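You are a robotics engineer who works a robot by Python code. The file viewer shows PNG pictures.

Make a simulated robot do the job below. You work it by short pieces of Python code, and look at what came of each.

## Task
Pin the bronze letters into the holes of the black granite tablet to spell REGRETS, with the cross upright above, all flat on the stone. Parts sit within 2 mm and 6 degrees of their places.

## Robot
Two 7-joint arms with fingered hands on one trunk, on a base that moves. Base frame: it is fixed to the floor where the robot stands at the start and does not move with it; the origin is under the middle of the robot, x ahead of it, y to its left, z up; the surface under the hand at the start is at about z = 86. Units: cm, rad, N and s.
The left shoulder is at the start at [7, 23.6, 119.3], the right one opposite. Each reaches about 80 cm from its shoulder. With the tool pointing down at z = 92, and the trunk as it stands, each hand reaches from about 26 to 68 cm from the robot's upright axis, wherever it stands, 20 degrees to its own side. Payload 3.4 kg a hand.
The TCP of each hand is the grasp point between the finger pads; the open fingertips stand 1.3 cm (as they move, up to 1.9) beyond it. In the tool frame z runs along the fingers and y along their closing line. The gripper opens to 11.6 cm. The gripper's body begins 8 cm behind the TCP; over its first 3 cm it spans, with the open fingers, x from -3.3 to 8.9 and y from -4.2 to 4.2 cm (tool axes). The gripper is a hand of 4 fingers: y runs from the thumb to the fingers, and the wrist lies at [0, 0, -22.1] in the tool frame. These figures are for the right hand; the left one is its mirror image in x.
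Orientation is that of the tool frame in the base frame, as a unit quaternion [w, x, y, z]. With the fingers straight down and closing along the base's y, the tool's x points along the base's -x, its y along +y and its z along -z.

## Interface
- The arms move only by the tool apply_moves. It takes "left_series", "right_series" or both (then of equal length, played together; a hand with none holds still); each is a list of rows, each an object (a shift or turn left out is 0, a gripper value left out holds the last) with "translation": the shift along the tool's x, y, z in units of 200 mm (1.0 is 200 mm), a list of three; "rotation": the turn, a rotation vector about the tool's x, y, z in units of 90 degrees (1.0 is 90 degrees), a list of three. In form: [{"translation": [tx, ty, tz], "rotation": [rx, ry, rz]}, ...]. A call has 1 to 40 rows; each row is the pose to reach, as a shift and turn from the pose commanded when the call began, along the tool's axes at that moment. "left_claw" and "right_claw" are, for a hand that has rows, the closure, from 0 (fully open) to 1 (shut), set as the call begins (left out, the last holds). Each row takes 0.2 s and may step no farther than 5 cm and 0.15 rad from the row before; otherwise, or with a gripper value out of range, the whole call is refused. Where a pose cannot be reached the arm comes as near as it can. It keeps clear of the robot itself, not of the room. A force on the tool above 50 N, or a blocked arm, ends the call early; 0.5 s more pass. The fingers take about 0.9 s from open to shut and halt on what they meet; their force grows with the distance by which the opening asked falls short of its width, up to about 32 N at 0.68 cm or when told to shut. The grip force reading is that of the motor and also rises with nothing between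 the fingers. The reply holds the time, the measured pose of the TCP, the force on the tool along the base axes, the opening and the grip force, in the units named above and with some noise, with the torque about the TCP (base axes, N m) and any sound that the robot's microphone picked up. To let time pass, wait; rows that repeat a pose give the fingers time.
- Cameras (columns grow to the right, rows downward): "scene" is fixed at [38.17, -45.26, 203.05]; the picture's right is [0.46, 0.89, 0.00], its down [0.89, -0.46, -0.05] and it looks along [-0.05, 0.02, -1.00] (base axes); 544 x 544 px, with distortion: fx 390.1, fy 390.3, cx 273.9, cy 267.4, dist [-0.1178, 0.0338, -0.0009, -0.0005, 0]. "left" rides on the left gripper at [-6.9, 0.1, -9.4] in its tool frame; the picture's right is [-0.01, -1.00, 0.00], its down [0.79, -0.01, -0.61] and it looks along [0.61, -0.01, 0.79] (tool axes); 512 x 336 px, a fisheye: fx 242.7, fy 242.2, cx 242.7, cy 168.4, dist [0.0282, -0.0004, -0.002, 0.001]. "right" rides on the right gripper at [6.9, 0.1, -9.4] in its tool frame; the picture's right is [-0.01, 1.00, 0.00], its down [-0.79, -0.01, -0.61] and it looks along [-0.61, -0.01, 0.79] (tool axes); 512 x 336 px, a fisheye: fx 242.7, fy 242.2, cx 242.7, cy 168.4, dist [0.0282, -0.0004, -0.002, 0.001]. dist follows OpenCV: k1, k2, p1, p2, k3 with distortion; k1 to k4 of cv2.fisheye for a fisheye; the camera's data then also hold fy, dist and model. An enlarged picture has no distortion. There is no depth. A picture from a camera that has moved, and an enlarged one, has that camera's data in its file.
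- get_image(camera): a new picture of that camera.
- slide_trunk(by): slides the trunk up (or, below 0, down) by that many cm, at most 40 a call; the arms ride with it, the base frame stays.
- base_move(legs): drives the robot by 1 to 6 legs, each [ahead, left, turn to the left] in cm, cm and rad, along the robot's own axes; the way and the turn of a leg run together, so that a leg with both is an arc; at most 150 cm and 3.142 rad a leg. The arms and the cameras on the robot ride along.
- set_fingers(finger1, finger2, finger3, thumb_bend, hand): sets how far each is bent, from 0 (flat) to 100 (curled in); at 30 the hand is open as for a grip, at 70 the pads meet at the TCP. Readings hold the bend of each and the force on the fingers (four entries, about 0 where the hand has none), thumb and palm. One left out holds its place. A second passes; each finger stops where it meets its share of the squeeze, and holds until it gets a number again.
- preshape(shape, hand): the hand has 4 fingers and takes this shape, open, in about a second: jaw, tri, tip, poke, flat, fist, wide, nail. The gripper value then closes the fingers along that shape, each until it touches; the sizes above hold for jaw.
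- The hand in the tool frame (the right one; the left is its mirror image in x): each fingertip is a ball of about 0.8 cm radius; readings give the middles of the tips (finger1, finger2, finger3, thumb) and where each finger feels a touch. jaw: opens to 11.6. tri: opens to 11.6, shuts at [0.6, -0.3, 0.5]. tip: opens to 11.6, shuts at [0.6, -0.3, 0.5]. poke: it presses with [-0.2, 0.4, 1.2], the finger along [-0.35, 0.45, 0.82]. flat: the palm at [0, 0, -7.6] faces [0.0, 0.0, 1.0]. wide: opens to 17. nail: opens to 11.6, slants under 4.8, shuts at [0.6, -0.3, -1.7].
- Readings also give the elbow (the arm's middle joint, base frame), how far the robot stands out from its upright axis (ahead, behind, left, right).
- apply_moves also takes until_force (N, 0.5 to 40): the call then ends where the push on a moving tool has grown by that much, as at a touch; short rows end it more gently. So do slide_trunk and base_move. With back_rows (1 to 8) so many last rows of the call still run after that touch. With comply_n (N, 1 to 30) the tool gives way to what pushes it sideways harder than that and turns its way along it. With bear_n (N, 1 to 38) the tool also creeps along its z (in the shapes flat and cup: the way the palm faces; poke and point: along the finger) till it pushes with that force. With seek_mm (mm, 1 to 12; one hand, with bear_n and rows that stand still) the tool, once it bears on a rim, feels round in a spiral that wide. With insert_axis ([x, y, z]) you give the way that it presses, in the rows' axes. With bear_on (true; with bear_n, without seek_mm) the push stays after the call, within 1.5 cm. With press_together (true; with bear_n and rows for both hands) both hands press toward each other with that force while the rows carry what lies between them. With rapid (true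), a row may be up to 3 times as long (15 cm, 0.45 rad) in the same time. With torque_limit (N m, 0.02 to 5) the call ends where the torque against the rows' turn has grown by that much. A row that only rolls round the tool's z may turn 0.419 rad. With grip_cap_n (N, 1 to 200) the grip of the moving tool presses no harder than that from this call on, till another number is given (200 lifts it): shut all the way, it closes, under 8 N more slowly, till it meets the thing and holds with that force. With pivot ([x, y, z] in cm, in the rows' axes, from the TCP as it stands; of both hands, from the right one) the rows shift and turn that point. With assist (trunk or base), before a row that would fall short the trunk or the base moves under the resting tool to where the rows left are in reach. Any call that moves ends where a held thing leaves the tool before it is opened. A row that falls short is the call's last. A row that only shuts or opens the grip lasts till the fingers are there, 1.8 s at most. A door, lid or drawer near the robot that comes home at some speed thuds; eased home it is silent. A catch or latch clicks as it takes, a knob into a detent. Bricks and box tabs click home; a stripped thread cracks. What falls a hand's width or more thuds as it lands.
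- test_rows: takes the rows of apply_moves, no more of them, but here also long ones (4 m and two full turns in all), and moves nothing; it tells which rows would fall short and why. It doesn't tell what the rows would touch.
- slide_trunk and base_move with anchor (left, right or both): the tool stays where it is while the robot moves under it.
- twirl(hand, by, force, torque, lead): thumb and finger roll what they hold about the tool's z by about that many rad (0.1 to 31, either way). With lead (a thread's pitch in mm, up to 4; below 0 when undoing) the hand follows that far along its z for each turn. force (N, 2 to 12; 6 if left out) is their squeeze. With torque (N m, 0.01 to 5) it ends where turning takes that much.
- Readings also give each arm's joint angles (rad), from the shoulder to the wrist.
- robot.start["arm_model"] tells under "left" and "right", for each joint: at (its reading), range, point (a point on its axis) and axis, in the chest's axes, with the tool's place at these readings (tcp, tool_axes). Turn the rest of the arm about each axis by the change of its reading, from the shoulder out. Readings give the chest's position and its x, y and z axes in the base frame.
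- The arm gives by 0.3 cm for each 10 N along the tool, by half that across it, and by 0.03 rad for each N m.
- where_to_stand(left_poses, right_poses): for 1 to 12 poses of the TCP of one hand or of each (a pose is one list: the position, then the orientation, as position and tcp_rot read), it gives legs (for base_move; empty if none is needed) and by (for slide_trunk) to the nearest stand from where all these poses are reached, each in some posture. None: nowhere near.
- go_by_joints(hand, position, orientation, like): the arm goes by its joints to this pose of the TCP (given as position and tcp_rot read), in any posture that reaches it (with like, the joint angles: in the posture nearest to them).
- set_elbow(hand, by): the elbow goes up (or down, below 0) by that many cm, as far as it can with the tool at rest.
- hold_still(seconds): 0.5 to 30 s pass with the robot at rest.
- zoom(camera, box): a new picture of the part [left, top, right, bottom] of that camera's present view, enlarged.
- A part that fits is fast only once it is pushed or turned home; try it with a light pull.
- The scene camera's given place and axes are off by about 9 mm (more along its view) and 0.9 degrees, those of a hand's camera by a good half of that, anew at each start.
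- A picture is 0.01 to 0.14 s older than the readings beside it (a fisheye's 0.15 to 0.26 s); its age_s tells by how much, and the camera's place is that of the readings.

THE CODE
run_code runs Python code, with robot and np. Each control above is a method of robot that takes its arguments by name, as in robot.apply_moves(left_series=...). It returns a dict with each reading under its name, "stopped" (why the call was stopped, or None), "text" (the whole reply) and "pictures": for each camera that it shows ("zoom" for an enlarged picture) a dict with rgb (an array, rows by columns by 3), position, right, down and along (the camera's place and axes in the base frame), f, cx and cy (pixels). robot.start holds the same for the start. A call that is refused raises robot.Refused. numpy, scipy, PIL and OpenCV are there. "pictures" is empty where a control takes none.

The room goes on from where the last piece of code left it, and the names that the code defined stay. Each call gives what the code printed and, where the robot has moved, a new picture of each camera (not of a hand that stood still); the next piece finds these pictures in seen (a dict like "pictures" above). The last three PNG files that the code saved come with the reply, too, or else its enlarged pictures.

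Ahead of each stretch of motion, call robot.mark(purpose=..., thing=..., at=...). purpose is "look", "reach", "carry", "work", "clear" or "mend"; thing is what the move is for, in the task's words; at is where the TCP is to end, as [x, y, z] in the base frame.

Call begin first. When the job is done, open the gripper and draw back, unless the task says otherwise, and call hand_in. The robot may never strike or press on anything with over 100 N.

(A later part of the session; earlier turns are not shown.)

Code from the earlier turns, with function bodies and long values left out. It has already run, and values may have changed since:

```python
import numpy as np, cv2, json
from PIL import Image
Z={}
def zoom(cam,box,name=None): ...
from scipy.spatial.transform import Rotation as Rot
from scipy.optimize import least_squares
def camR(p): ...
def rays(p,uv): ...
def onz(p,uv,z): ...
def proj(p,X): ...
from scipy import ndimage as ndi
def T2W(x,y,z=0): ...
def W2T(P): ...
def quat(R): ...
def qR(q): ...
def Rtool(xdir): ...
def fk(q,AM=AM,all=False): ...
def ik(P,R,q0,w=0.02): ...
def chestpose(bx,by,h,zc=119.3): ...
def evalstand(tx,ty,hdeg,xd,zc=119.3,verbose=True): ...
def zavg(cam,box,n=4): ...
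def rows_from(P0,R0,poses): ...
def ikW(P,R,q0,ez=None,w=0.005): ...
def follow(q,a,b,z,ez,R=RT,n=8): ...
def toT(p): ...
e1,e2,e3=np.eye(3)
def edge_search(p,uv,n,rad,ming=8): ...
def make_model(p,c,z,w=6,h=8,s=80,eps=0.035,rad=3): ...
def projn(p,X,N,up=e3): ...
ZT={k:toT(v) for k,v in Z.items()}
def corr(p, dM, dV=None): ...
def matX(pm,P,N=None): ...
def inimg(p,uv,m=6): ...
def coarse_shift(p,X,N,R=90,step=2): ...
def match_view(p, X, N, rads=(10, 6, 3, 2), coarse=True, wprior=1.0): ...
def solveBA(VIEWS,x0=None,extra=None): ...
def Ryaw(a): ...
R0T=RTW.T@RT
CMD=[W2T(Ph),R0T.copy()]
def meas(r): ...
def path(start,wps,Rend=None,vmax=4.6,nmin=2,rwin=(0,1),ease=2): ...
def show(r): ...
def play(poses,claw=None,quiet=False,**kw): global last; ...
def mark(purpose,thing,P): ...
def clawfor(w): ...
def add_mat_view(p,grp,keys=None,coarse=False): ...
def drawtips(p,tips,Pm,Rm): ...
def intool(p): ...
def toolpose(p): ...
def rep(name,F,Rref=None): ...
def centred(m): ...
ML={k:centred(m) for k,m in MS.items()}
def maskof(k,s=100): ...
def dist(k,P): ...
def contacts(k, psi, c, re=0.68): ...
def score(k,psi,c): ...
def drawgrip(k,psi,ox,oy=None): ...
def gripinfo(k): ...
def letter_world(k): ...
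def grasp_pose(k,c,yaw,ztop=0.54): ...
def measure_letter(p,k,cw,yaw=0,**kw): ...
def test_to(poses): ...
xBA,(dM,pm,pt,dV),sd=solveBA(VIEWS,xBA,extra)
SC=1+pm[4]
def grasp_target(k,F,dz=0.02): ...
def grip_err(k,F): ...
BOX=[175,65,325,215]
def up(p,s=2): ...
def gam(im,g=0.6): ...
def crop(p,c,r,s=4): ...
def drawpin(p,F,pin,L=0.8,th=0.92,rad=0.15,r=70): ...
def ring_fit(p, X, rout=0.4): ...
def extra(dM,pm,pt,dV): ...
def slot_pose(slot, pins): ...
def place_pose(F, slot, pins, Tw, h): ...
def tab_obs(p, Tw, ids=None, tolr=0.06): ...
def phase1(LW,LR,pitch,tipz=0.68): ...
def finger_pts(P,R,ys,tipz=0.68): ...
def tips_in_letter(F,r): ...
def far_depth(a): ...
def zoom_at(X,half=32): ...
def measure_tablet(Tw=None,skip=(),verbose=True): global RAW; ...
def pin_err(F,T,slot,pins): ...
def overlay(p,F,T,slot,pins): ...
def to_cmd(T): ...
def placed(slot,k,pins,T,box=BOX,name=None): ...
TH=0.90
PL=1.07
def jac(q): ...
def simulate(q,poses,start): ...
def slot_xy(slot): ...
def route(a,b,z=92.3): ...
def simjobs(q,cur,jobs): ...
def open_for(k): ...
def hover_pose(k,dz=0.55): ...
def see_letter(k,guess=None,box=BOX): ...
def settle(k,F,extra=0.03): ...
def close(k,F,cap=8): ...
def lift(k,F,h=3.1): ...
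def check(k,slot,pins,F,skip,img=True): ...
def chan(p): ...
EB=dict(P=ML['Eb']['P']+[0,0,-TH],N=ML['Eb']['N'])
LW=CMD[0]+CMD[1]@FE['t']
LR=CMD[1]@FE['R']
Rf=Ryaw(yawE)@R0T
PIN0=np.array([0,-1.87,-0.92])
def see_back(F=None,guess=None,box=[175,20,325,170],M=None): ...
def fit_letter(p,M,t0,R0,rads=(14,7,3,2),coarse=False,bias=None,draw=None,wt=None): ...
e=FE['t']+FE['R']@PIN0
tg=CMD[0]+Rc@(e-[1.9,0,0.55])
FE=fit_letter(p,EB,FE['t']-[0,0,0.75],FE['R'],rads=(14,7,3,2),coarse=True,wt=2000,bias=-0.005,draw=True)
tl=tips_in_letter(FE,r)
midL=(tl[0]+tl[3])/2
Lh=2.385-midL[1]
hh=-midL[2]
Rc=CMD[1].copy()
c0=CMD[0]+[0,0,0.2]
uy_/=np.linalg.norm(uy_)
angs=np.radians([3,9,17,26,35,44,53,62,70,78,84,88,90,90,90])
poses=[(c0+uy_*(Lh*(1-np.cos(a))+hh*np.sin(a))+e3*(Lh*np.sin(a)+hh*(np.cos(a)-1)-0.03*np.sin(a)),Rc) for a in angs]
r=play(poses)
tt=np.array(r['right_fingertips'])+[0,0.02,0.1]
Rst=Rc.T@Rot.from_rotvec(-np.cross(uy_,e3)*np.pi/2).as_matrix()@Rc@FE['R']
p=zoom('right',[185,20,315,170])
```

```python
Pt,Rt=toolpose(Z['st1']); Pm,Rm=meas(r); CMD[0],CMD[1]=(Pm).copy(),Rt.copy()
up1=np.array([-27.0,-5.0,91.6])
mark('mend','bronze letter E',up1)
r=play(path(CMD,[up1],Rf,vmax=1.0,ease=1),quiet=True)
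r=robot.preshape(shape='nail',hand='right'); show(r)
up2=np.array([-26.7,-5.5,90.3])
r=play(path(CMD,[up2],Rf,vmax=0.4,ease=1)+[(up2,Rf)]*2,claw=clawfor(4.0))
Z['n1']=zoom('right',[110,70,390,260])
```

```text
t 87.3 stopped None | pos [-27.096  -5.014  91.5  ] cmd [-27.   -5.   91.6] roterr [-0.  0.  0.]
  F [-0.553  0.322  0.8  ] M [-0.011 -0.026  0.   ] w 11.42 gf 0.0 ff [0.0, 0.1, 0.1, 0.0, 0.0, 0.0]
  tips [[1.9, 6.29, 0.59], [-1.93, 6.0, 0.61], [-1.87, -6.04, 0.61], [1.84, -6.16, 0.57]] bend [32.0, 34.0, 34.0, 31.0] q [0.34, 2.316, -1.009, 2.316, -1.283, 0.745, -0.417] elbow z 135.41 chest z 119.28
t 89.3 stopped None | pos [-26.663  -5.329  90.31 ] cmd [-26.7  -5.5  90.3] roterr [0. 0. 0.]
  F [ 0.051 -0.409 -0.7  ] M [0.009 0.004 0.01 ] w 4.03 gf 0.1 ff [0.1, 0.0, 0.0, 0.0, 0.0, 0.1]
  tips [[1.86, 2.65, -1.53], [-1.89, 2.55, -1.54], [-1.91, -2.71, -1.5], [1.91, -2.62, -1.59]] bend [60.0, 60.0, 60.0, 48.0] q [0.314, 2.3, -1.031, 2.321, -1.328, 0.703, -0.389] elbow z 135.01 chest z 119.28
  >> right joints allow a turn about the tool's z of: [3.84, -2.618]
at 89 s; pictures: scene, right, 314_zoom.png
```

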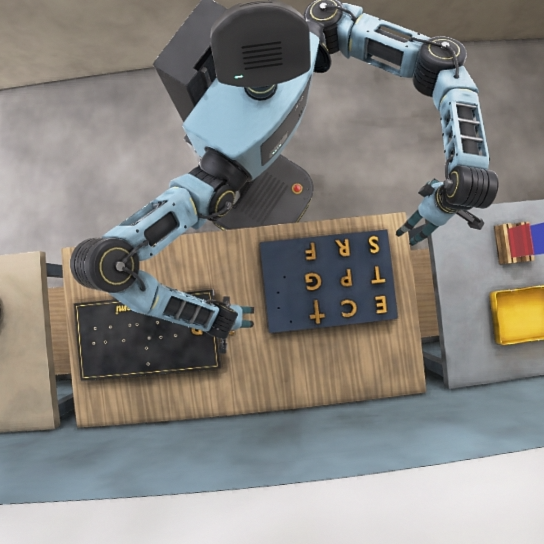

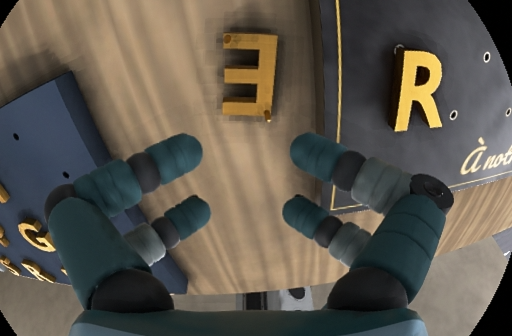

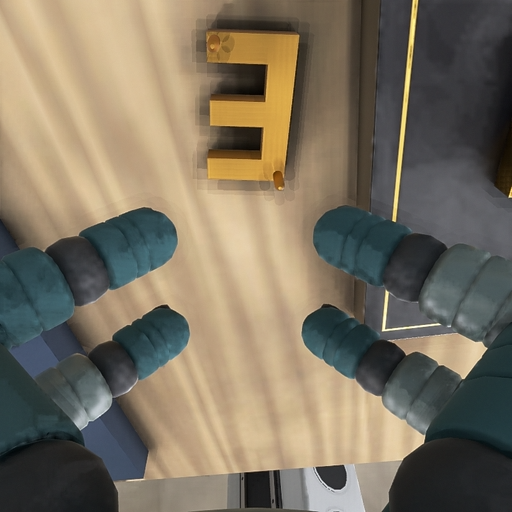

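```python
RAW=robot.get_image(camera='right')['pictures']['right']; qr=intool(RAW)
def onx(q,uv,x):
    d=rays(q,uv); return q['position']+d*((x-q['position'][0])/d[:,0])[:,None]
print('nail shape: tip, distal joint, middle joint',onx(qr,[(308,151),(348,165),(430,190)],1.9),onx(qr,[(184,152),(143,172),(66,205)],1.9))
print('jaw 3.8: ',onx(qr,[(302,129),(327,148),(391,173)],1.9))
print('jaw 6.3: ',onx(qr,[(326,129),(347,148),(404,177)],1.9))
a=zoom('right',[280,115,380,240]); b=zoom('scene',[215,290,275,350]); c=zoom('left',[400,120,512,300])
Image.fromarray(np.hstack([gam(a['rgb']),gam(b['rgb'][:512]),c['rgb']])).save('a.png')
```

```text
nail shape: tip, distal joint, middle joint [[ 1.9    2.513 -1.344]
 [ 1.9    3.964 -2.329]
 [ 1.9    7.15  -3.987]] [[ 1.9   -2.608 -1.366]
 [ 1.9   -3.985 -2.693]
 [ 1.9   -6.557 -4.615]]
jaw 3.8:  [[ 1.9    2.666  0.593]
 [ 1.9    3.429 -1.098]
 [ 1.9    5.747 -2.875]]
jaw 6.3:  [[ 1.9    3.912  0.652]
 [ 1.9    4.391 -1.074]
 [ 1.9    6.267 -3.145]]
at 89 s; pictures: a.png
```

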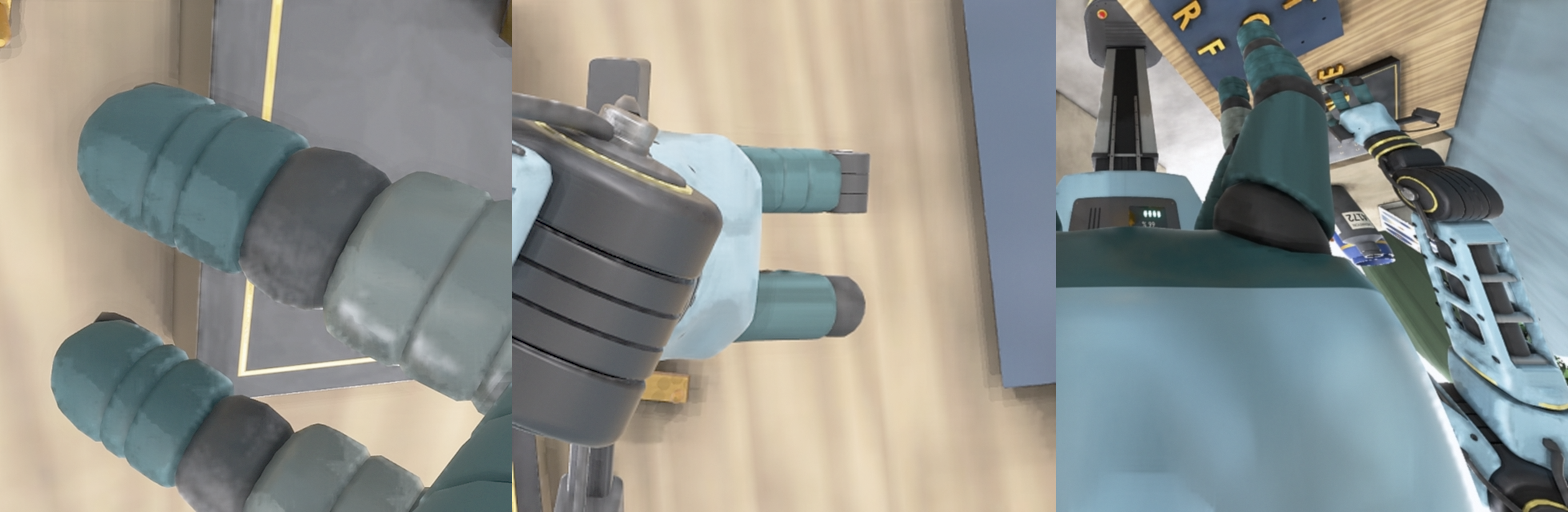

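```python
p=zoom('right',[195,15,315,140])
FE=fit_letter(p,EB,CMD[1].T@(LW-CMD[0]),CMD[1].T@LR,rads=(14,7,3,2),coarse=True,wt=2000,bias=-0.005,draw=True)
LW=CMD[0]+CMD[1]@FE['t']; LR=CMD[1]@FE['R']; print(FE['n'],FE['rms'],FE['good'],LW,np.degrees(np.arctan2(LR[1,1],LR[0,1])))
def incmd(p):
    q=intool(p); q['position']=CMD[0]+CMD[1]@q['position']; q['right'],q['down'],q['along']=(CMD[1]@camR(q)).T; return q
qc=incmd(RAW)
print('tablet left edge',onz(qc,[(318,20),(321,100),(324,190)],LW[2]+1.95))
print('mat right edge',onz(qc,[(70,72),(100,140),(186,280)],LW[2]+1.9))
# mat outline from the scene picture, in hand coordinates
mc=onz(ZT['mat'],[(64,447),(500,401),(464,100),(36,180)],88.5-0.9/SC); print(matX(pm,mc-[-56,-11,88.5]))
Image.fromarray(FE['im']).save('a.png')
```

```text
210 0.2102048717904982 1.0 [-25.985  -1.983  85.821] 78.73768570164222
tablet left edge [[-22.2     0.79   87.771]
 [-22.246  -3.49   87.771]
 [-21.891 -10.228  87.771]]
mat right edge [[-35.827   1.125  87.721]
 [-35.859  -3.611  87.721]
 [-35.986 -21.747  87.721]]
[[-37.141   1.129  87.775]
 [-75.219   1.171  87.775]
 [-75.292 -25.291  87.775]
 [-37.13  -22.23   87.775]]
at 89 s; pictures: a.png
```

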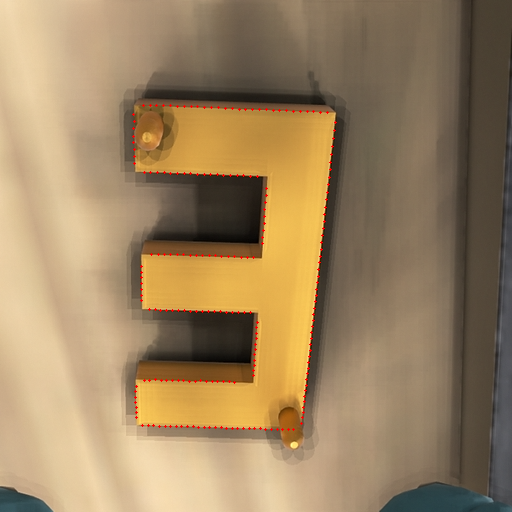

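```python
def see_flat(guessW,guessR,M=EB,box=[175,20,325,170],wt=2000):
    p=zoom('right',box)
    Fn=fit_letter(p,M,CMD[1].T@(guessW-CMD[0]),CMD[1].T@guessR,rads=(14,7,3,2),coarse=True,wt=wt,bias=-0.005,draw=True)
    W=CMD[0]+CMD[1]@Fn['t']; R=CMD[1]@Fn['R']
    print('   fit',Fn['n'],round(Fn['rms'],2),round(Fn['good'],2),'world',W,'y-axis',R[:,1],'normal',R[:,2]); Image.fromarray(Fn['im']).save('a.png')
    return Fn,W,R
yawE=np.arctan2(LR[1,1],LR[0,1]); Rf=Ryaw(yawE)@R0T
PIN0=np.array([0,-1.95,-0.9]); pw=LW+LR@PIN0; tgt=pw-Rf@np.array([1.88,0.0,0.68]); print(tgt)
mark('mend','bronze letter E',tgt)
r=robot.preshape(shape='jaw',hand='right')
c0=CMD[0].copy(); top=np.r_[tgt[:2],c0[2]]
poses=[(c0+(top-c0)*s_,Rf) for s_ in (0.25,0.55,0.8,1)]+[(tgt+[0,0,d],Rf) for d in (2.4,1.6,0.8,0.25,0,0,0)]
r=play(poses,claw=clawfor(3.6))
FE,LW,LR=see_flat(LW,LR); print(FE['t']+FE['R']@PIN0)
```

```text
[-26.734  -5.738  87.402]
t 92.8 stopped None | pos [-26.739  -5.798  87.49 ] cmd [-26.734  -5.738  87.402] roterr [-0.002  0.002  0.   ]
  F [ 0.734 -0.788  1.3  ] M [ 0.    0.   -0.01] w 3.44 gf 0.1 ff [0.6, 0.3, 0.4, 0.1, 0.5, 0.1]
  tips [[1.86, 2.59, 0.48], [-1.87, 2.59, 0.52], [-1.87, -2.62, 0.5], [1.95, -2.54, 0.47]] bend [57.0, 58.0, 58.0, 58.0] q [0.232, 2.224, -1.037, 2.299, -1.442, 0.639, -0.26] elbow z 133.75 chest z 119.28
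  >> right_touch: [[2.08, 2.9, 1.42], [-1.68, 2.74, 1.45], [-1.72, -2.76, 1.41], [1.94, -2.76, 1.37]]
  >> right joints allow a turn about the tool's z of: [4.014, -2.618]
   fit 172 0.55 0.8 world [-25.983  -1.816  86.024] y-axis [ 0.192  0.981 -0.   ] normal [ 0.001 -0.001 -1.   ]
[ 2.044 -0.024  0.477]
at 93 s; pictures: scene, right, a.png
```

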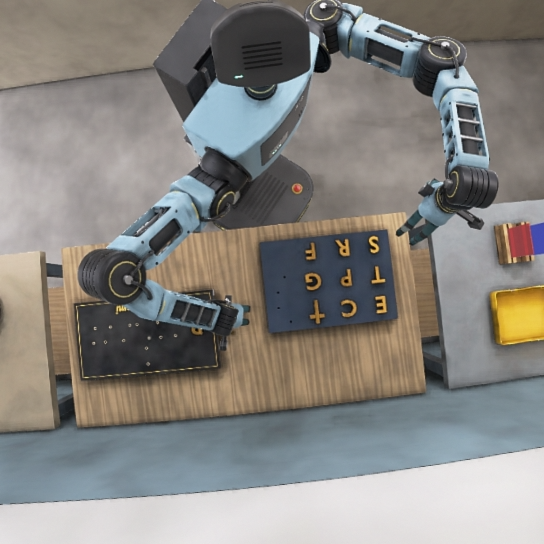

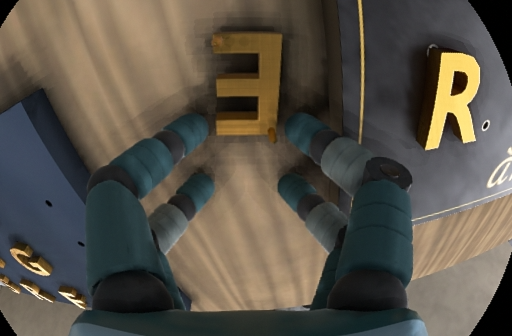

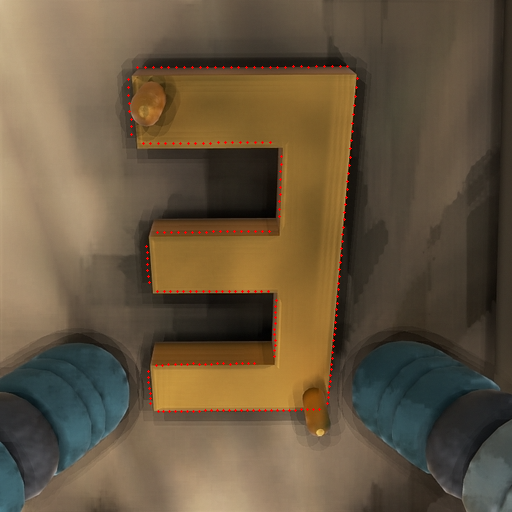

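```python
c0,Rc=CMD[0].copy(),CMD[1].copy()
r=play([(c0,Rc)]*4,claw=clawfor(1.8),grip_cap_n=4)
midT=np.array([1.88,0,0.45]); m0=c0+Rc@midT; m1=np.array([-31.6,-3.4,m0[2]+0.03])
n=15; w=np.minimum(1,np.minimum(np.arange(n)+1,n-np.arange(n))/3.); s_=np.cumsum(w)/w.sum()
poses=[]
for a in s_:
    R=Ryaw(yawE*(1-np.clip((a-0.08)/0.92,0,1)))@R0T; poses.append((m0+(m1-m0)*a-R@midT,R))
poses+=poses[-1:]*2; test_to(poses)
mark('mend','bronze letter E',poses[-1][0])
r=play(poses)
LRg=Ryaw(-yawE)@LR; LWg=m1-LRg@PIN0
FE,LW,LR=see_flat(LWg,LRg); print(tips_in_letter(FE,r))
```

```text
t 93.9 stopped None | pos [-26.75  -5.77  87.49] cmd [-26.734  -5.738  87.402] roterr [-0.     0.002  0.   ]
  F [1.155 0.34  1.2  ] M [-0.006 -0.013 -0.04 ] w 2.15 gf 4.0 ff [5.2, 0.0, 0.1, 0.1, 4.6, 0.1]
  tips [[1.92, 2.11, 0.46], [-1.89, 1.28, 0.33], [-1.92, -1.14, 0.23], [1.89, -1.99, 0.45]] bend [61.0, 67.0, 68.0, 62.0] q [0.232, 2.222, -1.035, 2.297, -1.443, 0.641, -0.257] elbow z 133.75 chest z 119.28
  >> right_touch: [[1.89, 1.79, 0.74], -, -, [1.92, -1.55, 0.65]]
  >> right joints allow a turn about the tool's z of: [4.014, -2.618]
every row is in reach
t 97.4 stopped None | pos [-33.526  -3.47   87.42 ] cmd [-33.48   -3.4    87.432] roterr [-0.006 -0.001 -0.005]
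  F [ 0.193  0.611 -0.4  ] M [-0.001  0.032  0.01 ] w 2.15 gf 3.9 ff [4.4, 0.1, 0.1, 0.1, 4.5, 0.0]
  tips [[1.92, 2.11, 0.46], [-1.89, 1.28, 0.33], [-1.92, -1.14, 0.23], [1.88, -1.96, 0.49]] bend [61.0, 68.0, 68.0, 62.0] q [0.063, 2.044, -0.684, 2.185, -1.464, 0.822, 1.269] elbow z 130.18 chest z 119.28
  >> right_touch: [[1.91, 1.42, 0.49], -, -, [1.9, -1.31, 0.5]]
  >> right joints allow a turn about the tool's z of: [1.745, -4.189]
   fit 195 0.23 0.97 world [-29.583  -3.449  85.908] y-axis [ 1.     0.012 -0.   ] normal [-0.    -0.001 -1.   ]
[[-2.059 -2.001 -0.962]
 [-1.185 -5.801 -1.091]
 [ 1.235 -5.803 -1.194]
 [ 2.012 -1.994 -0.936]]
at 97 s; pictures: scene, right, a.png
```

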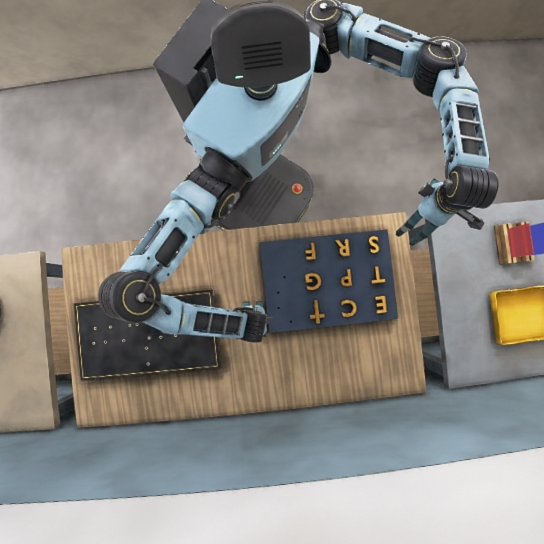

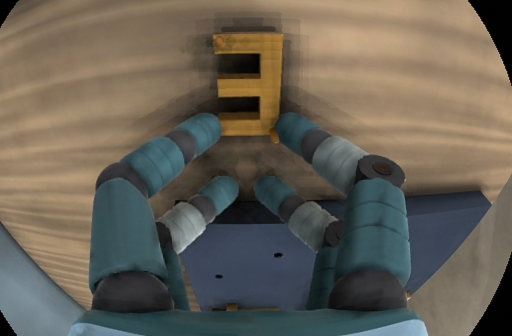

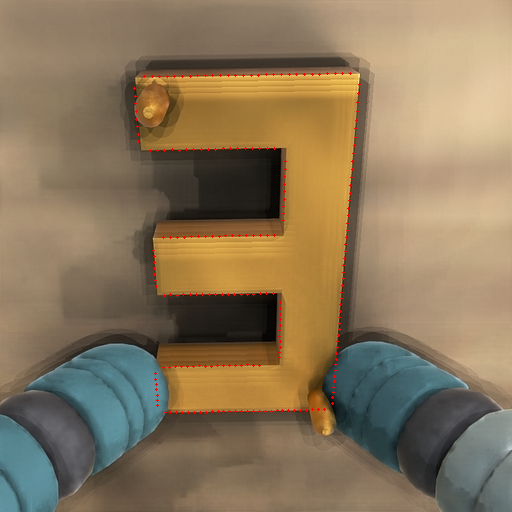

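```python
c0,Rc=CMD[0].copy(),CMD[1].copy(); tg=np.r_[LW[:2],c0[2]-0.03]
mark('mend','bronze letter E',tg)
d=tg-c0
r=play([(c0+[0,0,0.1],Rc),(c0+[0,0,0.2],Rc)]+[(c0+d*s_+[0,0,z],Rc) for s_,z in ((0.15,0.25),(0.45,0.25),(0.75,0.25),(0.95,0.15),(1,0),(1,0))],claw=clawfor(3.8),quiet=True)
r=play([(tg,Rc)]*5,claw=clawfor(1.6),grip_cap_n=5)
FE,LW,LR=see_flat(LW,LR,box=BOX); print(tips_in_letter(FE,r))
```

```text
t 101.2 stopped None | pos [-29.579  -3.391  87.27 ] cmd [-29.583  -3.449  87.402] roterr [-0.006 -0.001 -0.003]
  F [-0.779  1.736  2.7  ] M [ 0.045 -0.004  0.05 ] w 2.69 gf 4.9 ff [3.6, 6.4, 4.5, 0.0, 5.7, 0.0]
  tips [[1.91, 1.98, 0.51], [-1.91, 1.93, 0.38], [-1.97, -2.1, 0.38], [1.86, -2.08, 0.4]] bend [62.0, 62.0, 61.0, 61.0] q [0.136, 2.145, -0.866, 2.206, -1.4, 0.709, 1.136] elbow z 132.4 chest z 119.28
  >> right_touch: [[1.88, 1.43, 0.46], [-1.91, 1.58, 0.74], [-1.94, -1.48, 0.42], [1.94, -1.57, 0.73]]
  >> right joints allow a turn about the tool's z of: [2.443, -4.189]
   fit 175 0.45 0.93 world [-29.604  -3.397  85.926] y-axis [ 1.     0.001 -0.   ] normal [-0.    -0.001 -1.   ]
[[-2.055  1.929 -0.865]
 [-2.002 -1.891 -0.994]
 [ 2.028 -1.948 -0.997]
 [ 2.005  1.882 -0.978]]
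at 101 s; pictures: scene, right, a.png
```

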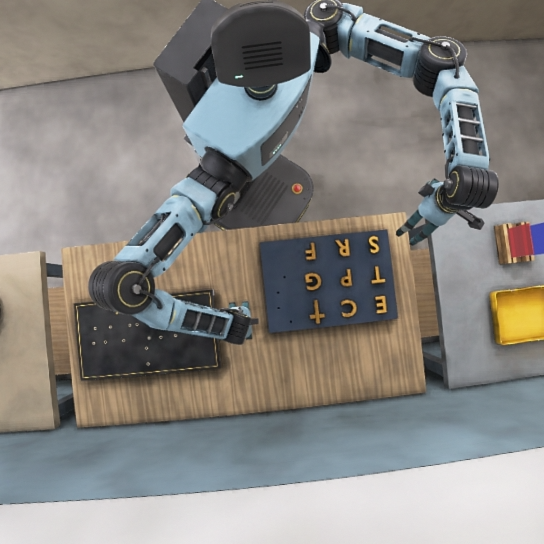

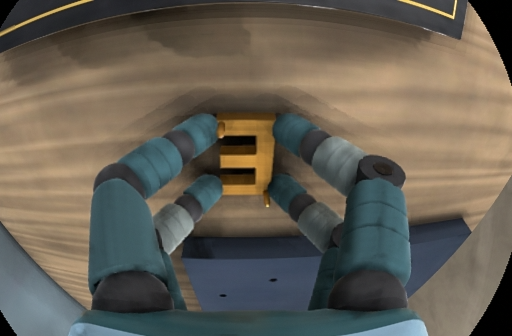

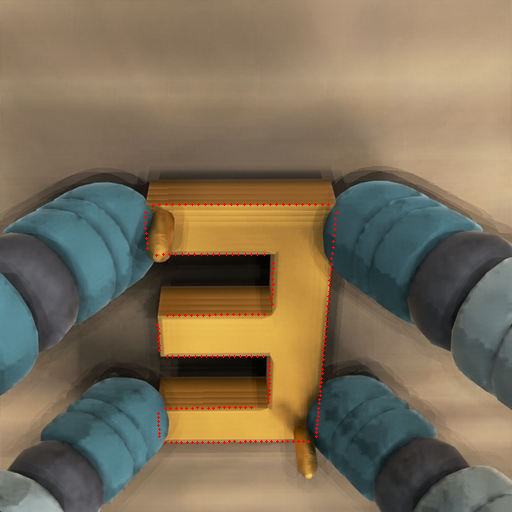

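```python
c0,Rc=CMD[0].copy(),CMD[1].copy(); y0=c0[1]; off=c0[0]-LW[0]
xs=-33.2+off; xe=-38.05+off
pts=[(c0[0]-0.35,87.47),(c0[0]-1.1,87.48),(c0[0]-2.0,87.48),(c0[0]-2.9,87.48),(xs,87.6),(xs-0.1,88.1),(xs-0.15,88.8),(xs-0.25,89.45),(xs-0.8,89.8),(xs-1.8,89.82),(xs-2.9,89.82),(xs-3.9,89.8),(xe+0.25,89.7),(xe,89.52),(xe,89.42),(xe,89.42),(xe,89.42)]
poses=[(np.array([x,y0,z]),Rc) for x,z in pts]; test_to(poses)
mark('mend','bronze letter E',poses[-1][0])
r=play(poses)
FE,LW,LR=see_flat(LW+[xe-c0[0],0,1.9],LR,box=BOX); print(tips_in_letter(FE,r))
```

```text
every row is in reach
t 104.7 stopped None | pos [-38.166  -3.421  89.32 ] cmd [-38.029  -3.449  89.42 ] roterr [-0.006 -0.001 -0.003]
  F [ 0.713 -1.011 -0.1  ] M [-0.013  0.006  0.02 ] w 2.66 gf 5.2 ff [3.5, 4.9, 4.4, 0.0, 4.0, 0.0]
  tips [[1.91, 1.98, 0.51], [-1.91, 1.93, 0.38], [-1.97, -2.1, 0.38], [1.94, -1.97, 0.4]] bend [62.0, 62.0, 62.0, 61.0] q [-0.031, 1.936, -0.419, 2.161, -1.485, 1.002, 1.372] elbow z 127.64 chest z 119.28
  >> right_touch: [[1.96, 1.41, 0.44], [-1.86, 1.34, 0.5], [-1.89, -1.36, 0.45], [1.7, -1.37, 0.43]]
  >> right joints allow a turn about the tool's z of: [1.571, -4.363]
   fit 175 0.37 0.98 world [-38.07   -3.416  87.894] y-axis [ 1.    -0.001 -0.   ] normal [-0.    -0.001 -1.   ]
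[[-2.032  1.953 -0.914]
 [-1.987 -1.867 -1.044]
 [ 2.043 -1.932 -1.047]
 [ 1.918  1.978 -1.028]]
at 105 s; pictures: scene, right, a.png
```

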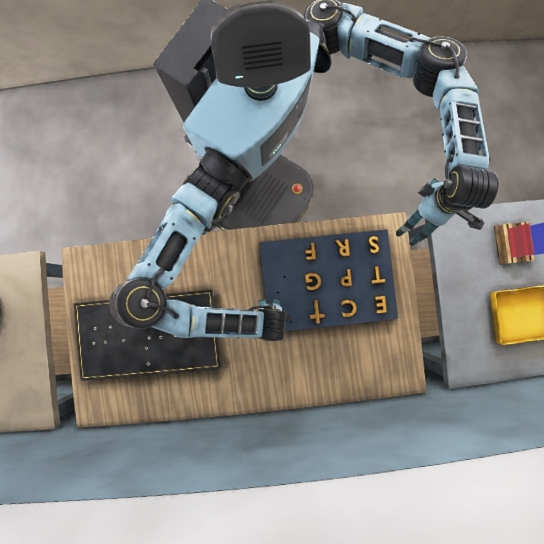

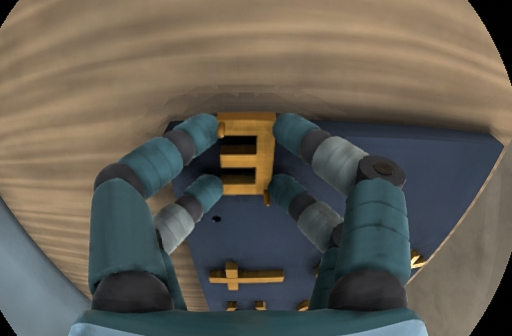

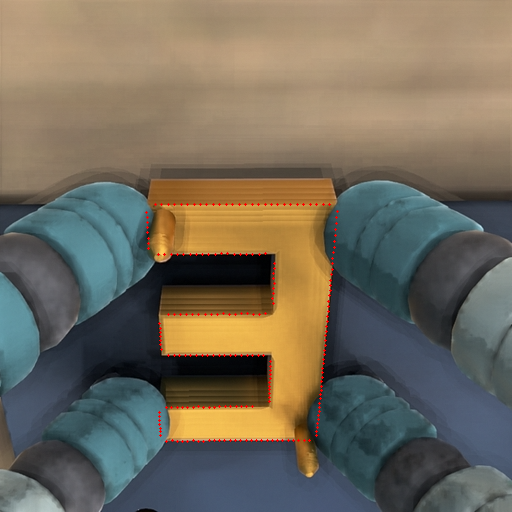

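```python
p=zoom('right',[340,100,500,220]); qc=incmd(p); im=gam(p['rgb'],0.6).copy()
for x,z,col in ((-37.14,87.85,(255,0,0)),(-37.14,85.92,(0,255,0))):
    for u in proj(qc,np.array([[x,y,z] for y in np.arange(-24,-7,1.0)])): cv2.circle(im,(int(round(u[0])),int(round(u[1]))),1,col,-1)
Image.fromarray(im).save('a.png')
```

```text
at 105 s; pictures: a.png
```

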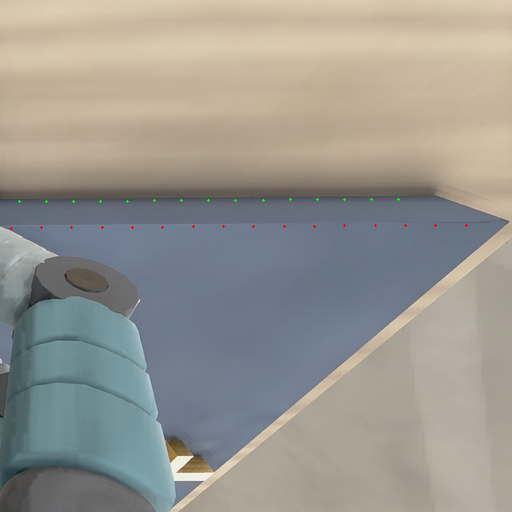

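```python
c0,Rc=CMD[0].copy(),CMD[1].copy()
PIN1=np.array([0.02,1.97,-0.37]); pw=LW-[0,0,0.04]+LR@PIN1; tg=pw-Rc@np.array([-1.9,0.0,0.66]); print(tg)
mark('mend','bronze letter E',tg)
d=tg-c0; d[2]=0
poses=[(c0+[0,0,-0.02],Rc),(c0+[0,0,0.1],Rc)]+[(c0+d*s_+[0,0,z],Rc) for s_,z in ((0.1,0.3),(0.4,0.35),(0.75,0.35),(0.97,0.3),(1,0.05))]+[(tg+[0,0,0.2],Rc),(tg,Rc),(tg,Rc),(tg,Rc)]
r=play(poses,claw=clawfor(4.5),grip_cap_n=10)
FE,LW,LR=see_flat(LW,LR,box=[185,135,305,255]); print(tips_in_letter(FE,r))
```

```text
[-34.2    -3.398  88.884]
t 107.9 stopped None | pos [-34.349  -3.285  88.95 ] cmd [-34.2    -3.398  88.884] roterr [-0.006 -0.001 -0.003]
  F [ 0.216 -0.56   0.   ] M [-0.041 -0.005 -0.03 ] w 4.46 gf 0.0 ff [0.0, 0.0, 0.0, 0.1, 0.0, 0.0]
  tips [[1.86, 2.99, 0.45], [-1.82, 3.02, 0.42], [-1.97, -2.99, 0.36], [1.91, -3.03, 0.52]] bend [55.0, 55.0, 55.0, 55.0] q [0.084, 2.058, -0.648, 2.196, -1.428, 0.864, 1.267] elbow z 130.52 chest z 119.28
  >> right joints allow a turn about the tool's z of: [1.745, -4.189]
   fit 192 0.22 0.96 world [-38.024  -3.444  87.871] y-axis [ 1.     0.008 -0.   ] normal [-0.    -0.001 -1.   ]
[[-3.008  5.661 -0.462]
 [-3.01   1.981 -0.491]
 [ 3.001  1.876 -0.556]
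 [ 3.012  5.757 -0.397]]
at 108 s; pictures: scene, right, a.png
```

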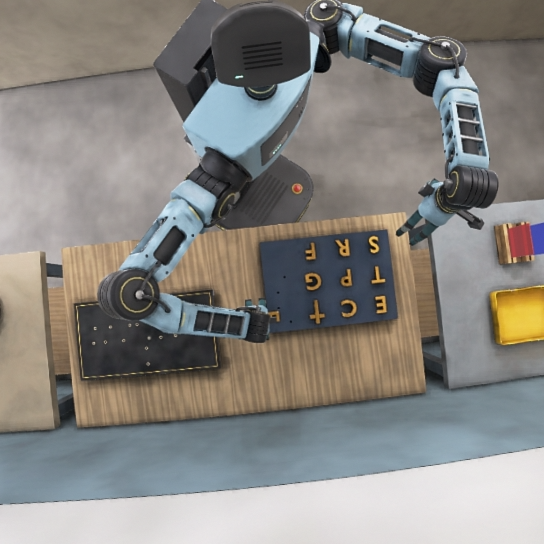

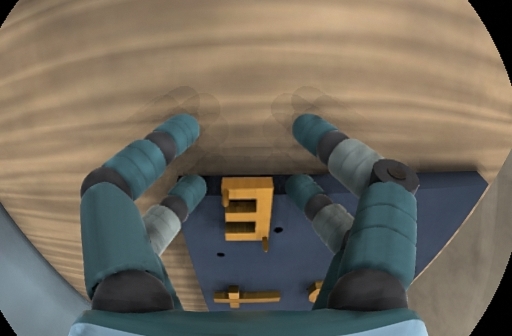

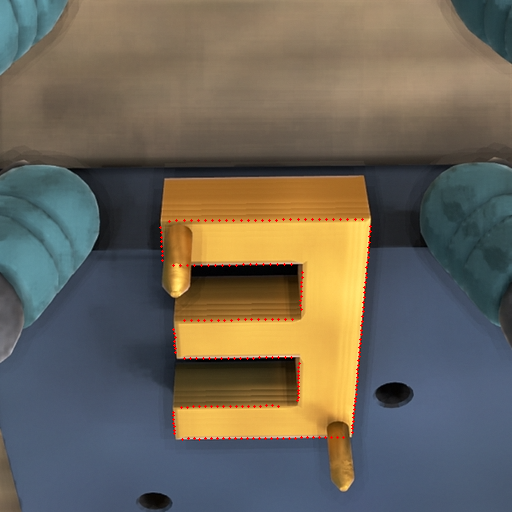

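```python
r=robot.set_fingers(finger2=78,finger3=78,hand='right'); show(r)
if min(r['right_finger forces'][1:3])<4: r=robot.hold_still(seconds=0.5); show(r)
FE,LW,LR=see_flat(LW,LR,box=[185,135,305,255],wt=100); print(tips_in_letter(FE,r))
```

```text
t 109.2 stopped None | pos [-34.356  -3.266  88.95 ] cmd [-34.2    -3.398  88.884] roterr [-0.006 -0.001 -0.003]
  F [ 0.737  1.143 -0.6  ] M [ 0.007 -0.019 -0.04 ] w 4.52 gf 3.0 ff [0.0, 3.4, 3.4, 0.1, 0.0, 0.0]
  tips [[1.86, 2.99, 0.45], [-1.84, 2.0, 0.26], [-1.88, -2.14, 0.26], [1.91, -3.03, 0.52]] bend [55.0, 62.0, 62.0, 55.0] q [0.084, 2.058, -0.648, 2.196, -1.428, 0.864, 1.267] elbow z 130.52 chest z 119.28
  >> right_touch: [-, [-1.96, 1.42, 0.32], [-1.83, -1.45, 0.34], -]
t 109.7 stopped None | pos [-34.356  -3.266  88.95 ] cmd [-34.2    -3.398  88.884] roterr [-0.006 -0.001 -0.003]
  F [ 0.424 -0.265 -0.4  ] M [-0.006 -0.013 -0.03 ] w 4.52 gf 2.8 ff [0.0, 3.5, 3.4, 0.0, 0.0, 0.1]
  tips [[1.86, 2.99, 0.45], [-1.84, 2.0, 0.26], [-1.88, -2.14, 0.26], [1.91, -3.03, 0.52]] bend [55.0, 62.0, 62.0, 55.0] q [0.084, 2.058, -0.648, 2.196, -1.428, 0.864, 1.267] elbow z 130.52 chest z 119.28
  >> right_touch: [-, [-1.82, 1.42, 0.33], [-1.74, -1.33, 0.33], -]
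   fit 193 0.37 0.92 world [-38.026  -3.411  87.9  ] y-axis [1.    0.022 0.017] normal [ 0.017  0.    -1.   ]
[[-3.119  5.627 -0.338]
 [-2.049  1.953 -0.591]
 [ 2.091  2.002 -0.59 ]
 [ 2.899  5.806 -0.265]]
at 110 s; pictures: scene, a.png
```

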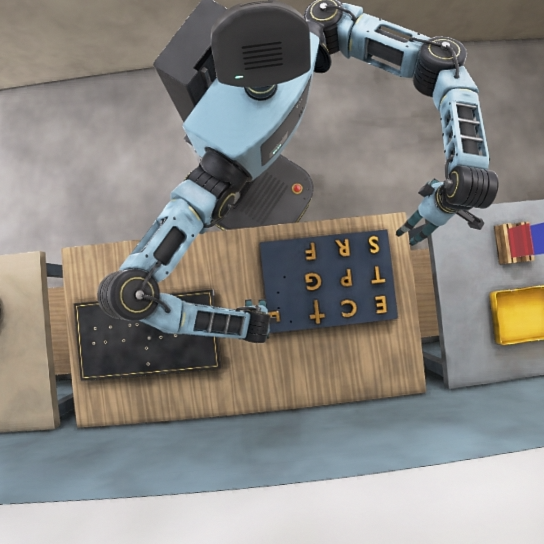

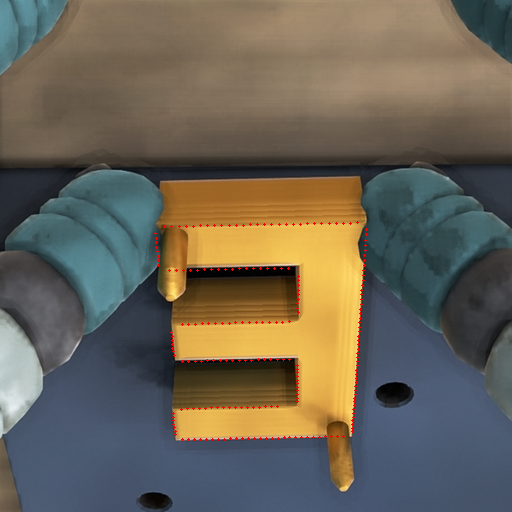

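```python
def arc_table(a,b):
    ths=np.radians(np.arange(0,181,1.)); sup=[(0,0,0),(0,TH,0),(0.25,TH+PL-0.175,0.175)]
    def rot(p,t): return np.array([p[0]*np.cos(t)-p[1]*np.sin(t),p[0]*np.sin(t)+p[1]*np.cos(t)])
    ox=0; out=[]
    for i,t in enumerate(ths):
        low=[rot(s_[:2],t)[1]-s_[2] for s_ in sup]; j=int(np.argmin(np.array(low)-[1e-6,0,0])); oz=-low[j]
        if i:
            ox-=rot(sup[j][:2],t)[0]-rot(sup[j][:2],ths[i-1])[0]+sup[j][2]*(t-ths[i-1])
        out.append(np.array([ox,oz])+rot((a,b),t))
    return np.array(out)
tl=tips_in_letter(FE,r); midL=(tl[1]+tl[2])/2; ARC=arc_table(midL[1]+2.385,-midL[2]); ARC0=ARC[0].copy(); print(ARC[::15])
c0A,Rc=CMD[0].copy(),CMD[1].copy(); uy_=LR[:,1].copy(); uy_[2]=0; uy_/=np.linalg.norm(uy_)
def arcpose(th,bias): d=ARC[int(th)]-ARC0; return (c0A+uy_*d[0]+e3*(d[1]+bias),Rc)
poses=[arcpose(t,0.05) for t in (3,9,17,26,35,44,52,59,63,65,65,65)]
mark('mend','bronze letter E',arcpose(180,0)[0])
r=play(poses,grip_cap_n=15)
tt=np.array(r['right_fingertips'])+[0,0.02,0.1]; midT=(tt[1]+tt[2])/2
LR0=LR.copy(); axw=np.cross(uy_,e3)
def guess_at(th):
    R=Rc.T@Rot.from_rotvec(axw*np.radians(th)).as_matrix()@LR0; return midT-R@midL,R
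p=zoom('right',[185,125,305,245]); g_=guess_at(65)
Ff=fit_letter(p,ML['Eb'],g_[0],g_[1],coarse=True,rads=(16,8,4,2),bias=-0.005,draw=True,wt=30)
print(Ff['n'],Ff['rms'],Ff['good'],(Rc@Ff['R'])[:,1]); print(tips_in_letter(Ff,r)); Image.fromarray(Ff['im']).save('a.png')
```

```text
[[ 4.363  0.59 ]
 [ 4.061  1.699]
 [ 3.483  2.692]
 [ 2.667  3.502]
 [ 1.67   4.073]
 [ 0.559  4.367]
 [-0.59   4.363]
 [-1.745  4.459]
 [-2.903  4.339]
 [-3.992  3.935]
 [-4.941  3.275]
 [-5.688  2.403]
 [-6.186  1.38 ]]
t 112.2 stopped None | pos [-37.426  -3.424  92.39 ] cmd [-37.253  -3.464  92.547] roterr [-0.006 -0.001 -0.003]
  F [-0.036  0.093 -0.1  ] M [-0.015 -0.017 -0.04 ] w 4.52 gf 3.8 ff [0.0, 3.3, 3.4, 0.0, 0.0, 0.0]
  tips [[1.86, 2.99, 0.45], [-1.84, 2.0, 0.26], [-1.88, -2.14, 0.26], [1.91, -3.03, 0.52]] bend [55.0, 62.0, 62.0, 55.0] q [0.08, 2.046, -0.483, 2.197, -1.363, 0.998, 1.307] elbow z 130.67 chest z 119.28
  >> right_touch: [-, [-1.9, 1.4, 0.3], [-1.95, -1.44, 0.35], -]
  >> right joints allow a turn about the tool's z of: [1.92, -4.189]
96 0.3079323371156617 0.9166666666666666 [0.423 0.147 0.894]
[[-3.503  4.479  4.202]
 [-2.163  3.231  0.833]
 [ 1.932  3.824  0.981]
 [ 2.448  5.324  4.546]]
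at 112 s; pictures: scene, right, a.png
```

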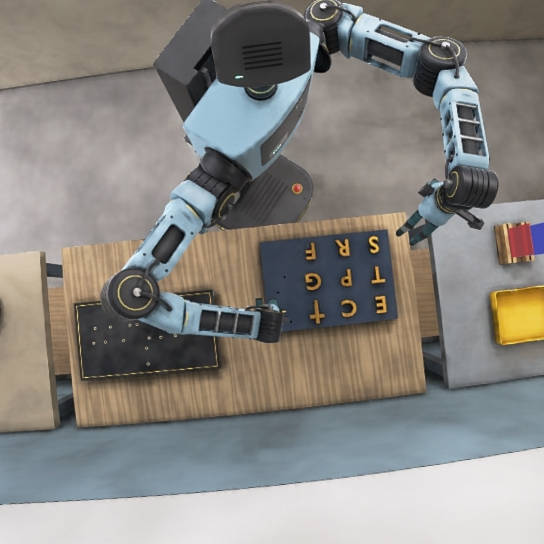

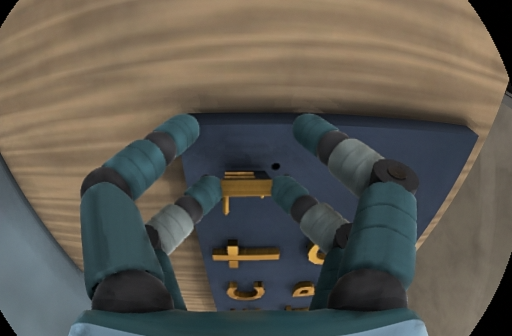

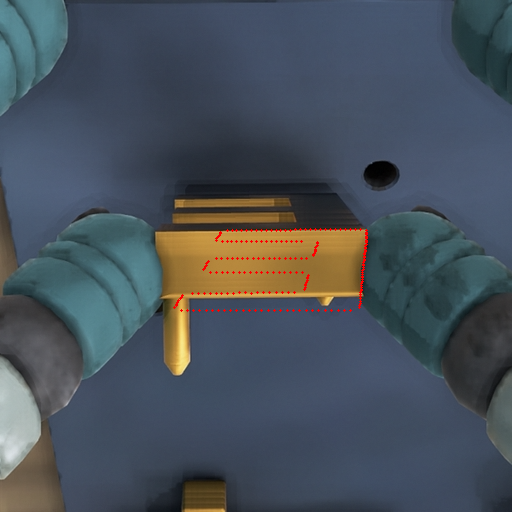

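```python
q=intool(p); C=np.array([[1.39,2.385,0],[-1.44,2.385,0],[1.39,2.385,-TH],[-1.44,2.385,-TH],[1.44,-2.385,0],[1.155,2.135,-TH-PL]])
print(proj(q,C@g_[1].T+g_[0]).round(0).tolist(),'seen about (156,232) (366,230) (162,297) (361,296) (172,198?) (178,376)')
poses=[arcpose(t,b_) for t,b_ in ((68,.05),(74,.04),(81,.02),(88,0),(95,0),(102,0),(109,0),(116,0),(122,0),(125,0),(125,0),(125,0))]
r=play(poses)
p=zoom('right',[185,105,305,225]); g_=guess_at(125)
Ff=fit_letter(p,ML['Eb'],g_[0],g_[1],coarse=False,rads=(16,8,4,2),bias=-0.005,draw=True,wt=10)
print(Ff['n'],Ff['rms'],Ff['good'],(Rc@Ff['R'])[:,1]); print(tips_in_letter(Ff,r)); Image.fromarray(Ff['im']).save('a.png')
```

```text
[[152.0, 244.0], [367.0, 239.0], [155.0, 309.0], [367.0, 304.0], [176.0, 166.0], [177.0, 375.0]] seen about (156,232) (366,230) (162,297) (361,296) (172,198?) (178,376)
t 114.7 stopped None | pos [-42.026  -3.478  92.42 ] cmd [-41.838  -3.563  92.529] roterr [-0.006 -0.001 -0.003]
  F [-0.403  0.487 -0.2  ] M [-0.013  0.006  0.02 ] w 4.52 gf 3.4 ff [0.0, 3.5, 3.5, 0.1, 0.0, 0.0]
  tips [[1.86, 2.99, 0.45], [-1.84, 2.0, 0.26], [-1.88, -2.14, 0.26], [1.91, -3.03, 0.52]] bend [55.0, 62.0, 62.0, 55.0] q [-0.211, 1.918, -0.096, 2.131, -1.431, 1.129, 1.428] elbow z 127.37 chest z 119.22
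  >> right_touch: [-, [-1.91, 1.36, 0.25], [-1.93, -1.39, 0.3], -]
  >> right joints allow a turn about the tool's z of: [1.571, -4.363]
56 0.4678228330353679 0.7678571428571429 [-0.621 -0.055  0.782]
[[-2.271 -0.399  2.598]
 [-2.288  1.993 -0.399]
 [ 1.526  1.791 -1.997]
 [ 3.284 -0.815  0.314]]
at 115 s; pictures: scene, right, a.png
```

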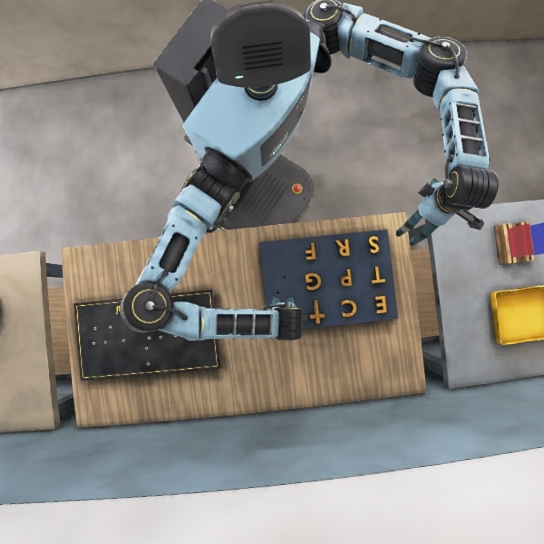

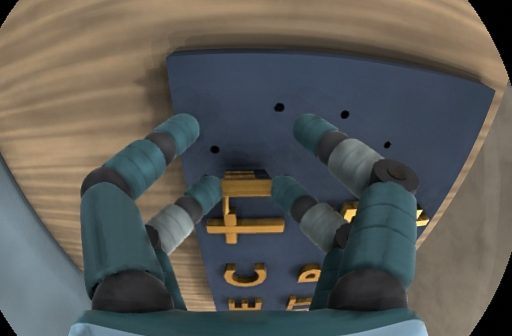

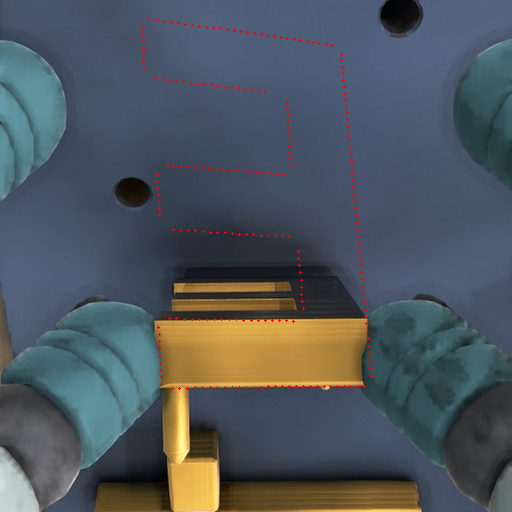

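```python
q=intool(p)
def proj_th(th,dl=np.zeros(3)):
    R=Rc.T@Rot.from_rotvec(axw*np.radians(th)).as_matrix()@LR0; t=midT-R@(midL+dl)
    return proj(q,np.array([[1.39,2.385,0],[-1.44,2.385,0],[1.39,2.385,-TH],[-1.44,2.385,-TH],[1.44,-2.385,0],[1.155,2.135,-TH-PL]])@R.T+t)
obs=np.array([[156,319],[368,317],[162,387],[363,385],[173,282],[178,464]])
s=least_squares(lambda a:(proj_th(a[0],np.r_[a[1],a[2],a[3]])-obs).ravel(),[56,0,0,0]); print(s.x,np.abs(s.fun).max(),midL+s.x[1:])
TH_NOW=s.x[0]
pinchW=CMD[0]+Rc@midT; print(pinchW)
for pitch in (45,55,62):
    Rp=Rot.from_rotvec(axw*np.radians(pitch)).as_matrix()@Rc; m1=np.array([-42.0,pinchW[1],92.75])
    ps=[(pinchW+(m1-pinchW)*min(1,a*2)-Rot.from_rotvec(axw*np.radians(pitch*a)).as_matrix()@Rc@midT,Rot.from_rotvec(axw*np.radians(pitch*a)).as_matrix()@Rc) for a in np.linspace(0.1,1,10)]
    print(pitch,simulate(r['right_joint angles'],ps,(CMD[0],Rc))[-1]); test_to(ps)
```

```text
[57.453  0.013  0.297 -0.021] 5.473128602321367 [ 0.034  2.275 -0.611]
[-43.698  -3.513  92.169]
45 [ -0.965   2.56    0.374   1.711  -1.101   1.561   1.491 130.582]
every row is in reach
55 [ -1.087   2.677   0.387   1.576  -1.057   1.684   1.471 128.674]
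every row is in reach
62 [ -1.173   2.751   0.385   1.476  -1.035   1.775   1.451 126.938]
every row is in reach
at 115 s; pictures: scene
```

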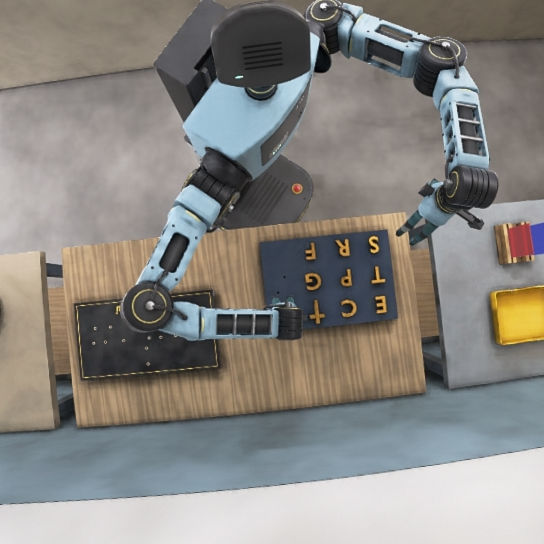

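```python
def Rpitch(d): return Rot.from_rotvec(axw*np.radians(d)).as_matrix()@Rc
m1=np.array([-42.0,pinchW[1],92.75])
al=np.array([.04,.12,.23,.35,.47,.59,.71,.82,.91,.97,1,1])
poses=[(pinchW+(m1-pinchW)*min(1,a*2.5)-Rpitch(50*a)@midT,Rpitch(50*a)) for a in al]; poses+=poses[-1:]
r=play(poses)
p=zoom('right',[185,105,305,225]); q=intool(p); Image.fromarray(p['rgb']).save('a.png')
```

```text
t 117.4 stopped None | pos [-41.182  -3.58   94.39 ] cmd [-41.079  -3.583  94.405] roterr [ 0.001 -0.     0.002]
  F [ 0.557  1.609 -0.6  ] M [ 0.029 -0.021 -0.01 ] w 4.52 gf 3.7 ff [0.0, 3.4, 3.5, 0.1, 0.0, 0.1]
  tips [[1.86, 2.99, 0.45], [-1.84, 2.0, 0.26], [-1.88, -2.14, 0.26], [1.91, -3.03, 0.52]] bend [55.0, 62.0, 62.0, 55.0] q [-1.042, 2.539, 0.461, 1.669, -1.147, 1.684, 1.52] elbow z 128.58 chest z 119.27
  >> right_touch: [-, [-1.88, 1.43, 0.27], [-1.92, -1.4, 0.29], -]
  >> right joints allow a turn about the tool's z of: [1.396, -4.538]
at 117 s; pictures: scene, right, a.png
```

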